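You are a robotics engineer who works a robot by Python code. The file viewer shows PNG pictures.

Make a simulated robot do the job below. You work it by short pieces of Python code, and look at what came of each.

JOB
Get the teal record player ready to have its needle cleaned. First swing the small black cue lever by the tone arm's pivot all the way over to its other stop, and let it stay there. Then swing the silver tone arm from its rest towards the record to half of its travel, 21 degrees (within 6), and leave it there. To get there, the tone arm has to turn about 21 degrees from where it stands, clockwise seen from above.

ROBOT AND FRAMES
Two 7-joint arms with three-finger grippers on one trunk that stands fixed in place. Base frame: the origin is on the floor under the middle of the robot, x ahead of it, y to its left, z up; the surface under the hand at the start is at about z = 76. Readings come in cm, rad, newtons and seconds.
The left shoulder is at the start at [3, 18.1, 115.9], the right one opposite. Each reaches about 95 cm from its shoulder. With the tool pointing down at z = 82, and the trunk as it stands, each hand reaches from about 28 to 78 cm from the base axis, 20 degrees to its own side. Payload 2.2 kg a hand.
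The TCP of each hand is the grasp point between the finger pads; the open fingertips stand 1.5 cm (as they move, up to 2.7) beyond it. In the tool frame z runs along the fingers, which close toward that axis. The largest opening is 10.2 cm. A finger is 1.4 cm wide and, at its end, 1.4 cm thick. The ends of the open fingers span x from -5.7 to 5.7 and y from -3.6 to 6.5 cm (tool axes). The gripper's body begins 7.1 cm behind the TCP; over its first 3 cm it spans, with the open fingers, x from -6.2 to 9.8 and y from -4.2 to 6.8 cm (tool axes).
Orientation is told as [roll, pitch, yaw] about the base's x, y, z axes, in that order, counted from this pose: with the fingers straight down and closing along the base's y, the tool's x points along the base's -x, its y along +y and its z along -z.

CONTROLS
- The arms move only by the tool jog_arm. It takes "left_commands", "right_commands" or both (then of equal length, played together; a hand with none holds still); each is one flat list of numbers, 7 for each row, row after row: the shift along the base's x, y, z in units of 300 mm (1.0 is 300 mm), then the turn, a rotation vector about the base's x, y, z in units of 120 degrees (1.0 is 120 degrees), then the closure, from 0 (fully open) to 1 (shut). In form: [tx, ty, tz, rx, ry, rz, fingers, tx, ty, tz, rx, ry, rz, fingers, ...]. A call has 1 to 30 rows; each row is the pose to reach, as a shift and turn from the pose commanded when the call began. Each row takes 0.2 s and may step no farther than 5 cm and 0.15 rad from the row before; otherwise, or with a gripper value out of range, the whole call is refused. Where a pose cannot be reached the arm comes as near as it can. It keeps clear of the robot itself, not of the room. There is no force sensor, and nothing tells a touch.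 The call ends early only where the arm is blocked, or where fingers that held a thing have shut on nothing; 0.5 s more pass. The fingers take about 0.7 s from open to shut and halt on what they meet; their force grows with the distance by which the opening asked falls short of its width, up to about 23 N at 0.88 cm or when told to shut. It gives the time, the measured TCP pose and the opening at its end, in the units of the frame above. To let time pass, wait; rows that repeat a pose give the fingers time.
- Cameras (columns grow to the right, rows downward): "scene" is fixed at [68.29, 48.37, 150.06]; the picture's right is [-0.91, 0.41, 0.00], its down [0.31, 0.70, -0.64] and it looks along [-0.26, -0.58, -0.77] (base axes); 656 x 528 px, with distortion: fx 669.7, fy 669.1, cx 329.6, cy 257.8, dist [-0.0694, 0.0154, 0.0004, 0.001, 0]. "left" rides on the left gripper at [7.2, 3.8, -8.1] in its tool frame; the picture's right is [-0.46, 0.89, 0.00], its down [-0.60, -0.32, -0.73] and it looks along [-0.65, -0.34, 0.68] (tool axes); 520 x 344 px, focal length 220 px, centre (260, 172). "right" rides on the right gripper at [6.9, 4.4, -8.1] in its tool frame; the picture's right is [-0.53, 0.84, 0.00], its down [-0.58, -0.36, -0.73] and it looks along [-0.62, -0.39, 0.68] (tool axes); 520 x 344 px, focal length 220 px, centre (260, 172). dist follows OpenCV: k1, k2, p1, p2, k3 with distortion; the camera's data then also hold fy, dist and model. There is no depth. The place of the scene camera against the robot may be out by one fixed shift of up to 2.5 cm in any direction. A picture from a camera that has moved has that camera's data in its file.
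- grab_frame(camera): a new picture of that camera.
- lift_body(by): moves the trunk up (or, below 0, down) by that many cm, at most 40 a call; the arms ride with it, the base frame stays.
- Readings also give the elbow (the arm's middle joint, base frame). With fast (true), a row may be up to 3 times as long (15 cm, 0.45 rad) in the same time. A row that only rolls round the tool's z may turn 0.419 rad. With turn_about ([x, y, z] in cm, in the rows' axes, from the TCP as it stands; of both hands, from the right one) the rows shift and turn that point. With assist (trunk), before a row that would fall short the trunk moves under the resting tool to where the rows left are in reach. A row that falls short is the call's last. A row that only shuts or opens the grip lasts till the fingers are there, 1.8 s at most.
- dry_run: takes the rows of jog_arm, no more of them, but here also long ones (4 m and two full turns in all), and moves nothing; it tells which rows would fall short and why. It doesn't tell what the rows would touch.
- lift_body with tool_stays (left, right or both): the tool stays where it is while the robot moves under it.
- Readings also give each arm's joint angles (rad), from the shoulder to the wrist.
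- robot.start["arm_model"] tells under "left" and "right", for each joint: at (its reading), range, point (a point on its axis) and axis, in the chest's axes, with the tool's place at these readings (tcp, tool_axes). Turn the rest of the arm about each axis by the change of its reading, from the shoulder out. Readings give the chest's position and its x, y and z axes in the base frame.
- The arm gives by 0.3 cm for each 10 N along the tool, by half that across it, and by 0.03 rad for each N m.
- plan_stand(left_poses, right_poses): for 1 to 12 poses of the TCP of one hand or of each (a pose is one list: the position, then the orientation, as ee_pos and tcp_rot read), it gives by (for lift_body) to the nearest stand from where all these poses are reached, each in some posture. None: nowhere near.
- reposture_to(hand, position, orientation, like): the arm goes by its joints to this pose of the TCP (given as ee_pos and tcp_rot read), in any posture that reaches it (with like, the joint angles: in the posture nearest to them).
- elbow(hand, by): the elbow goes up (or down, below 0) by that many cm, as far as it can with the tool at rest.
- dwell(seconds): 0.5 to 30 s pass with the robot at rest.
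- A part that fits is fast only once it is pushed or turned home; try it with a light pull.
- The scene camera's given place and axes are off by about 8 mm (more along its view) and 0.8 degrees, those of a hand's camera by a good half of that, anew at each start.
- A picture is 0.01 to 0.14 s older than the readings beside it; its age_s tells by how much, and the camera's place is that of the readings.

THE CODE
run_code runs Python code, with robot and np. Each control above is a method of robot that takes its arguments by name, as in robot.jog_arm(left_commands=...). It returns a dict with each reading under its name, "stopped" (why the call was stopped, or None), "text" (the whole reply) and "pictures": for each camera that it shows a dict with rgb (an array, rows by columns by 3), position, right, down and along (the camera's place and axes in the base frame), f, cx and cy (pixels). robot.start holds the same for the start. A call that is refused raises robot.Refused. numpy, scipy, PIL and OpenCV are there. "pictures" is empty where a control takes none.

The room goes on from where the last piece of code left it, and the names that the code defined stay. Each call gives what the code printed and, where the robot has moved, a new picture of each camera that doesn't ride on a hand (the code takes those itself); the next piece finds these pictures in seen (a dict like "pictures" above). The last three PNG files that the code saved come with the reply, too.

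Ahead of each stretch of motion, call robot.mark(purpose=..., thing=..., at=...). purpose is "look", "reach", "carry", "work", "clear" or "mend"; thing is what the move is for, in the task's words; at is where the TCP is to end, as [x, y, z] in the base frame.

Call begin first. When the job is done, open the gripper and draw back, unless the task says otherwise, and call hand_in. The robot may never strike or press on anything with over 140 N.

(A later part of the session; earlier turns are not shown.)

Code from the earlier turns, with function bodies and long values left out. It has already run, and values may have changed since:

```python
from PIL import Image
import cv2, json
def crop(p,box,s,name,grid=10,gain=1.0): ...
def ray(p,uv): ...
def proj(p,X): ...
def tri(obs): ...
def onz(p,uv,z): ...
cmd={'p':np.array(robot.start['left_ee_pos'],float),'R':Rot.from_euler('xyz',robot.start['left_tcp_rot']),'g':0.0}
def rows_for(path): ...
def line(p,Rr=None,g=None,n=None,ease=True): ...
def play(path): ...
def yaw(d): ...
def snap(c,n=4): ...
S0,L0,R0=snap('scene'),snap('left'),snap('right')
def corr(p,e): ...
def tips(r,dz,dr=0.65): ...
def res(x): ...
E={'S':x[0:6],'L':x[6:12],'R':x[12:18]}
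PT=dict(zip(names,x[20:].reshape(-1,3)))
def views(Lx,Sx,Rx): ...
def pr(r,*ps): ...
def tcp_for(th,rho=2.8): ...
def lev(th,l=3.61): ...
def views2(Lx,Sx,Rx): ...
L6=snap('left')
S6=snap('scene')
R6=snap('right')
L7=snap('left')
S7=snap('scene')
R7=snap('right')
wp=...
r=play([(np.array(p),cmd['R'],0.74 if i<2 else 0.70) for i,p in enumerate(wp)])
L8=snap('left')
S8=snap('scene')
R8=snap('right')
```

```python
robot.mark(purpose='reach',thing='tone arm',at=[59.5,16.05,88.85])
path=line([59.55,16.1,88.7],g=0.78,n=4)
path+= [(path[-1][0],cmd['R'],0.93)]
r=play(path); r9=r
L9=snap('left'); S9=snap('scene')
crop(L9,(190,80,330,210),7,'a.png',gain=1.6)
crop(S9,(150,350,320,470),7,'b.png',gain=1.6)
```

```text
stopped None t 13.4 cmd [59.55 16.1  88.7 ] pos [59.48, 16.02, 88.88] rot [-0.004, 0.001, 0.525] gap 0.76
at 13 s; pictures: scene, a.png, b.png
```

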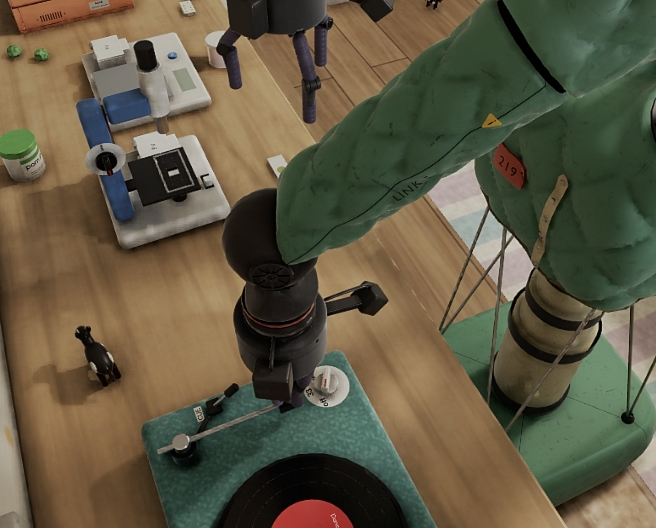

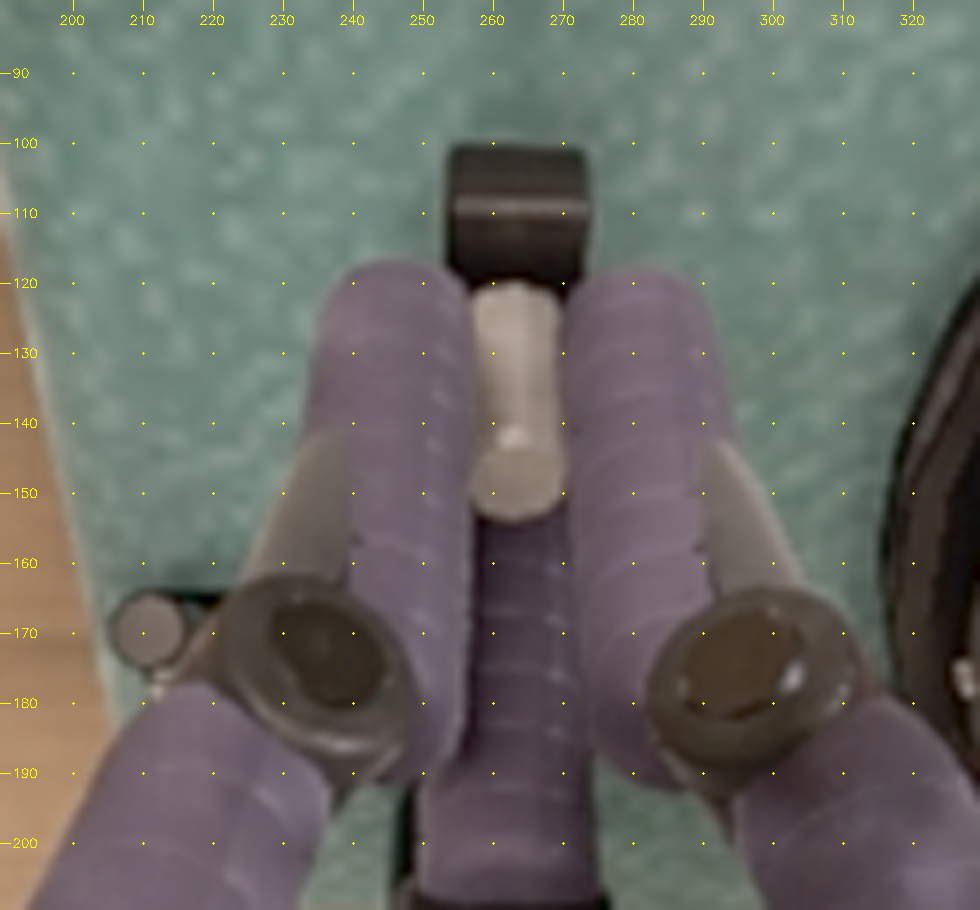

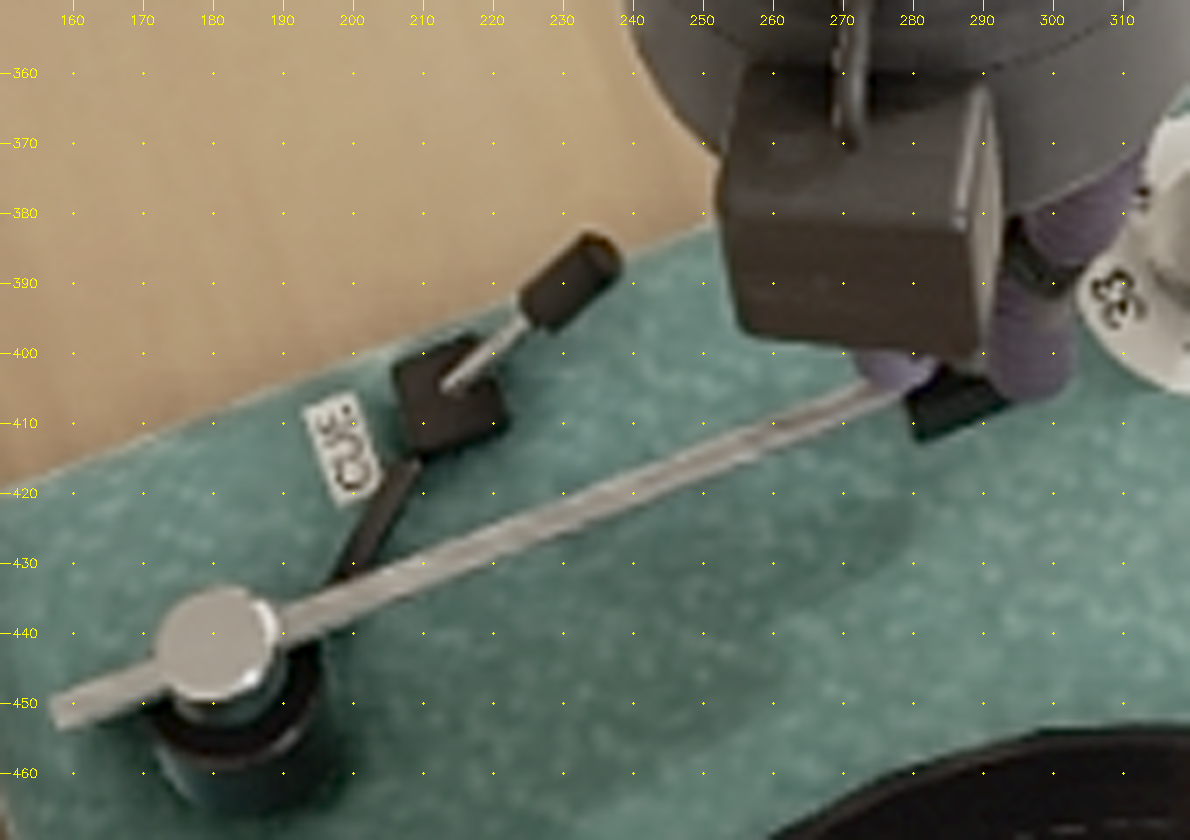

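```python
p0=cmd['p'].copy(); Rg=cmd['R']; off=p0-np.array(r9['left_ee_pos'])
piv=np.array([PT['pivot_top'][0]+off[0],PT['pivot_top'][1]+off[1],p0[2]])
def arc(a): return (piv+yaw(-a).apply(p0-piv),yaw(-a)*Rg,cmd['g'])
def arm_angle(Sx):
    q=corr(Sx,E['S']); img=Sx['rgb'].astype(np.float32); sc=cv2.GaussianBlur(img[...,0]-0.6*img[...,1],(0,0),1.0)
    best=[]
    for a in np.arange(-5,45,0.25):
        uv=np.array([proj(q,np.r_[PT['pivot_top'][:2],85.15]+yaw(-a).apply([-d,0,0])) for d in np.arange(3,8.5,0.25)],np.float32)
        best.append((cv2.remap(sc,uv[None,:,0],uv[None,:,1],cv2.INTER_LINEAR).mean(),a))
    return max(best)
print('start',arm_angle(S0),arm_angle(S9))
robot.mark(purpose='work',thing='tone arm',at=[float(v) for v in arc(21)[0]])
r=play([arc(1),arc(2.5)])
a1=arm_angle(snap('scene',1))[1]-arm_angle(S0)[1]; print('moved',a1)
if a1>1.2 and r['left_finger_gap']<0.95:
    r=play([arc(a) for a in (4.5,7.5,10.5,13.5,16.5,19,20.4,21)])
r10=r
L10=snap('left'); S10=snap('scene')
print(arm_angle(S10))
crop(L10,(150,60,370,230),5,'a.png',gain=1.6)
crop(S10,(150,350,340,480),6,'b.png',gain=1.6)
```

```text
start (np.float32(50.951206), np.float64(-0.25)) (np.float32(46.75314), np.float64(-0.5))
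stopped None t 14.2 cmd [59.56 16.62 88.7 ] pos [59.45, 16.52, 88.85] rot [-0.005, -0.001, 0.481] gap 0.76
moved 2.25
stopped None t 16.6 cmd [60.34 20.38 88.7 ] pos [60.41, 20.34, 88.94] rot [0.001, -0.002, 0.161] gap 0.76
(np.float32(51.526146), np.float64(21.0))
at 17 s; pictures: scene, a.png, b.png
```

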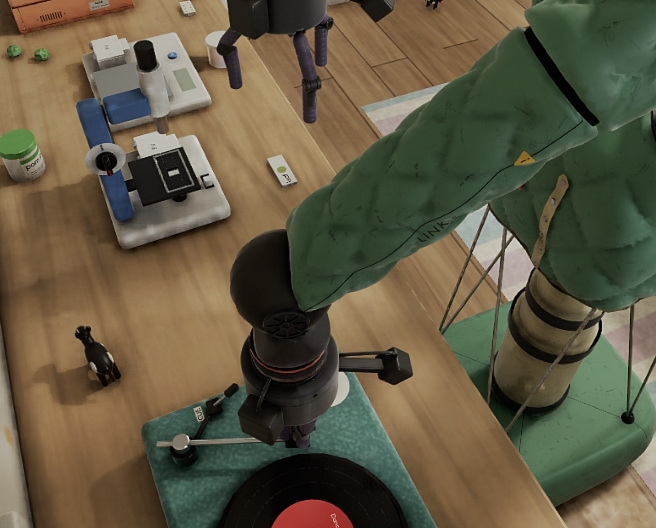

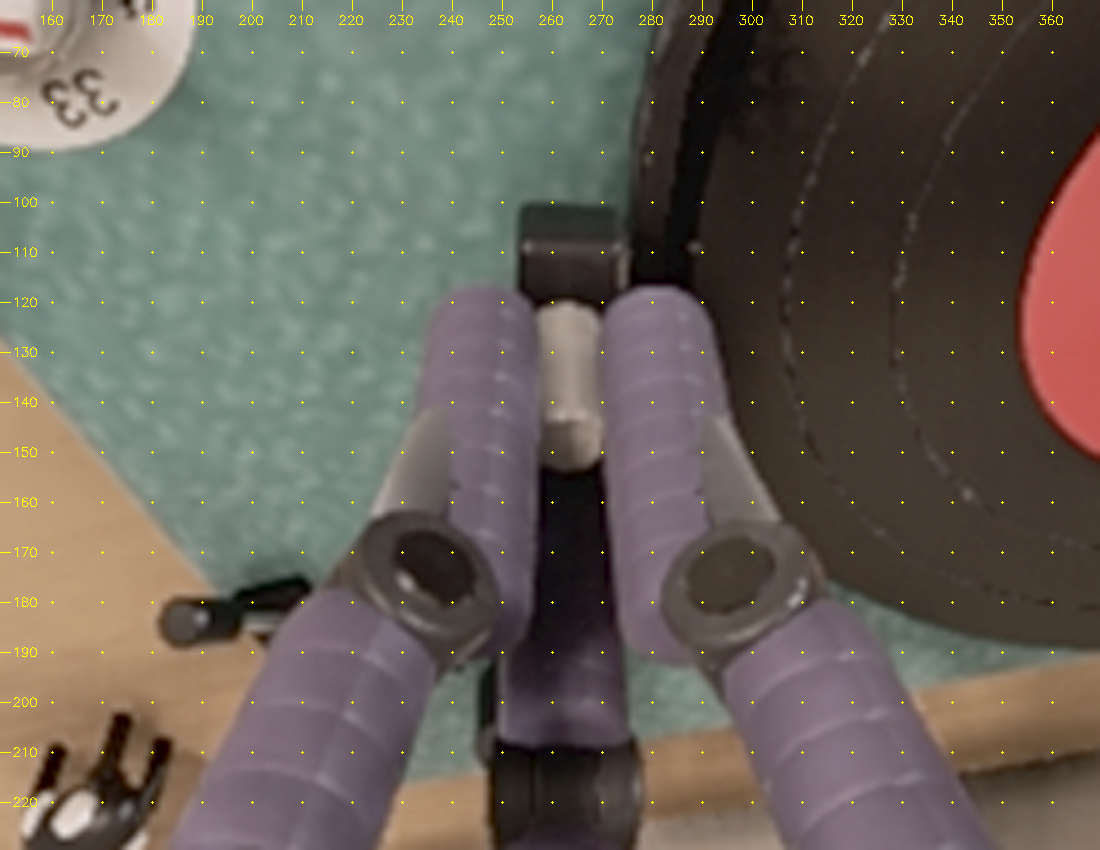

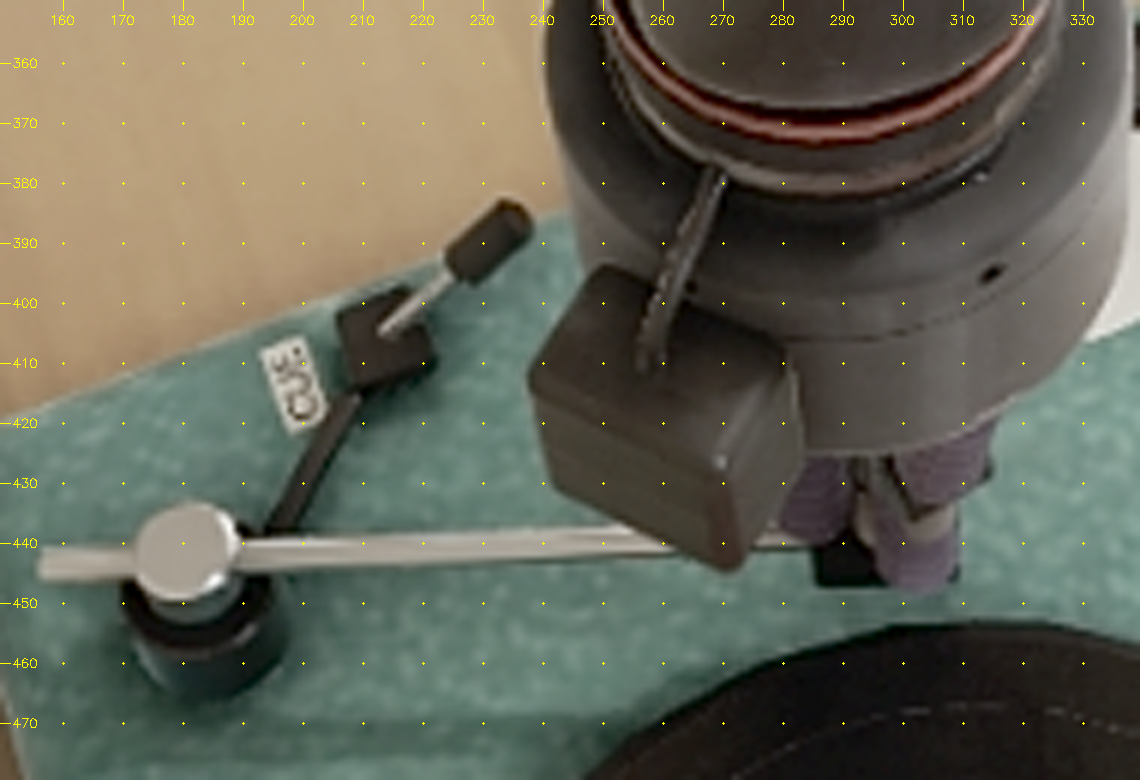

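```python
pc=cmd['p'].copy(); Rc=cmd['R']
robot.mark(purpose='clear',thing='tone arm',at=[float(v) for v in pc+np.array([-9,2,13])])
path=[(pc,Rc,0.68)]+[(pc+np.array(d),Rc,g) for d,g in (((0,0,1),.62),((0,0,3),.5),((-.4,.1,5.5),.35),((-1.6,.4,8),.2),((-3.6,.8,10.2),.05),((-6,1.3,11.8),0),((-8,1.8,12.7),0),((-9,2,13),0))]
r=play(path)
S11=snap('scene'); L11=snap('left')
print(arm_angle(S11),arm_angle(S0))
crop(S11,(135,340,365,480),5,'a.png',gain=1.5)
crop(S0,(135,340,365,480),5,'b.png',gain=1.5)
Image.fromarray(L11['rgb']).resize((1040,688),Image.LANCZOS).save('c.png')
```

```text
stopped None t 19.3 cmd [ 51.34  22.38 101.7 ] pos [51.18, 22.35, 101.78] rot [-0.002, -0.006, 0.159] gap 9.97
(np.float32(54.49723), np.float64(21.0)) (np.float32(50.951206), np.float64(-0.25))
at 19 s; pictures: scene, a.png, b.png, c.png
```

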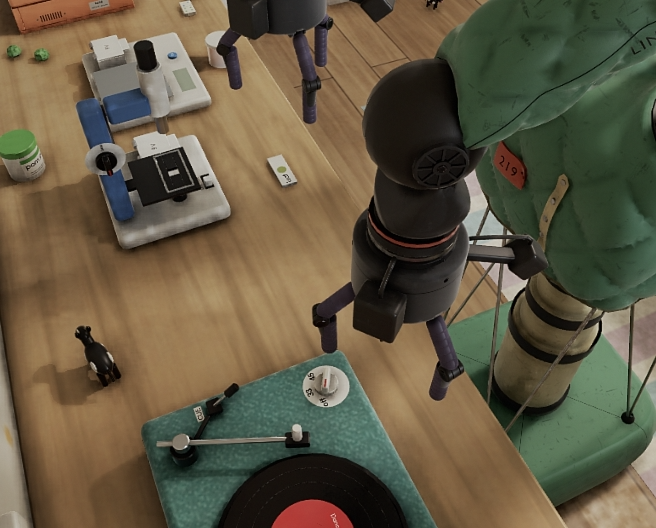

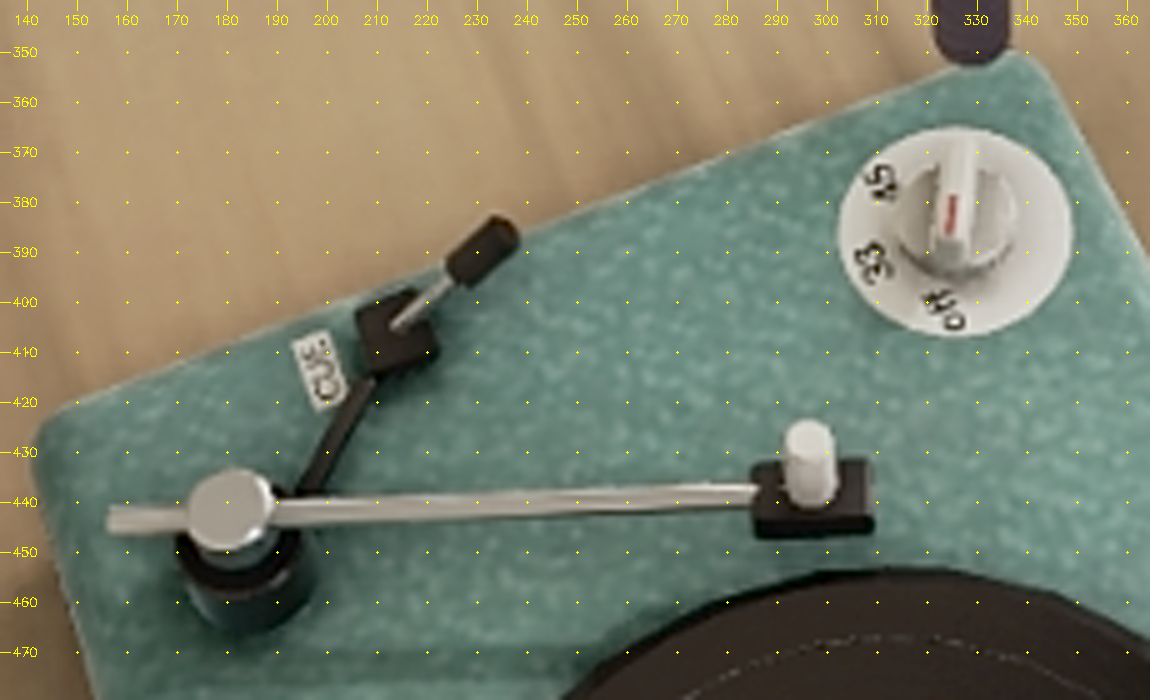

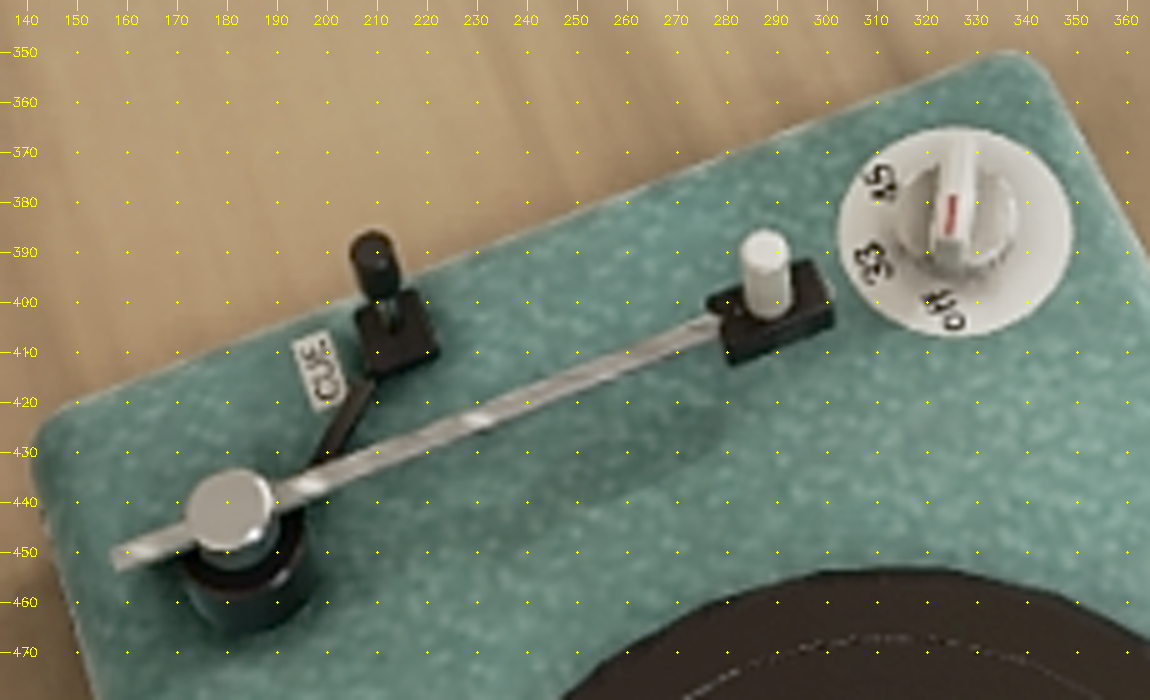

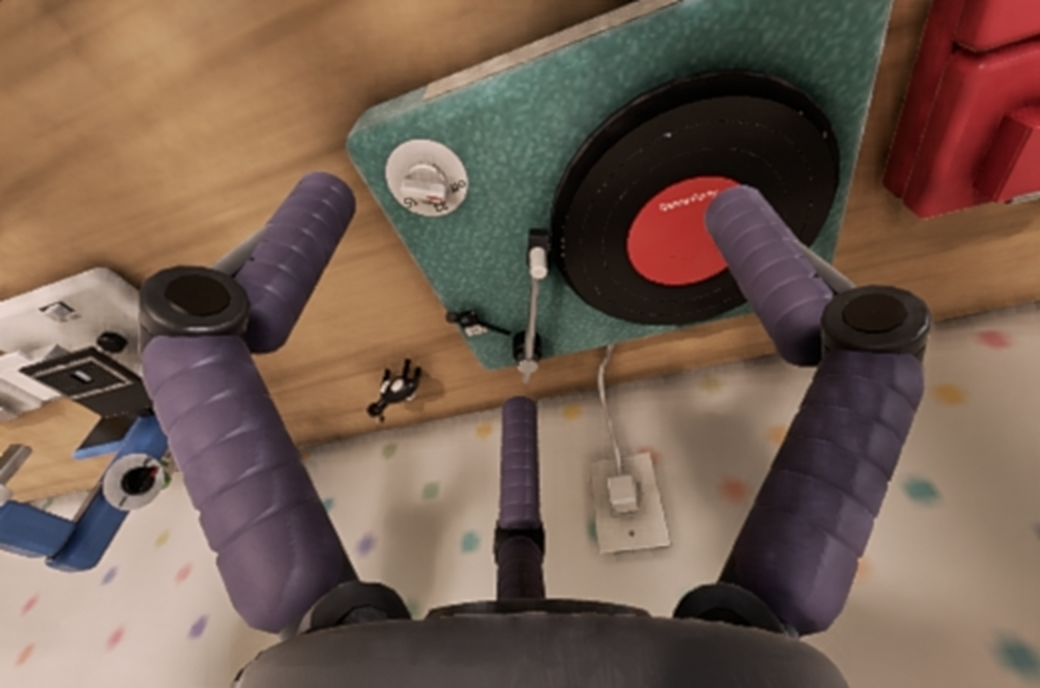

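Request:
hand_in()

```text
Handed in.
```

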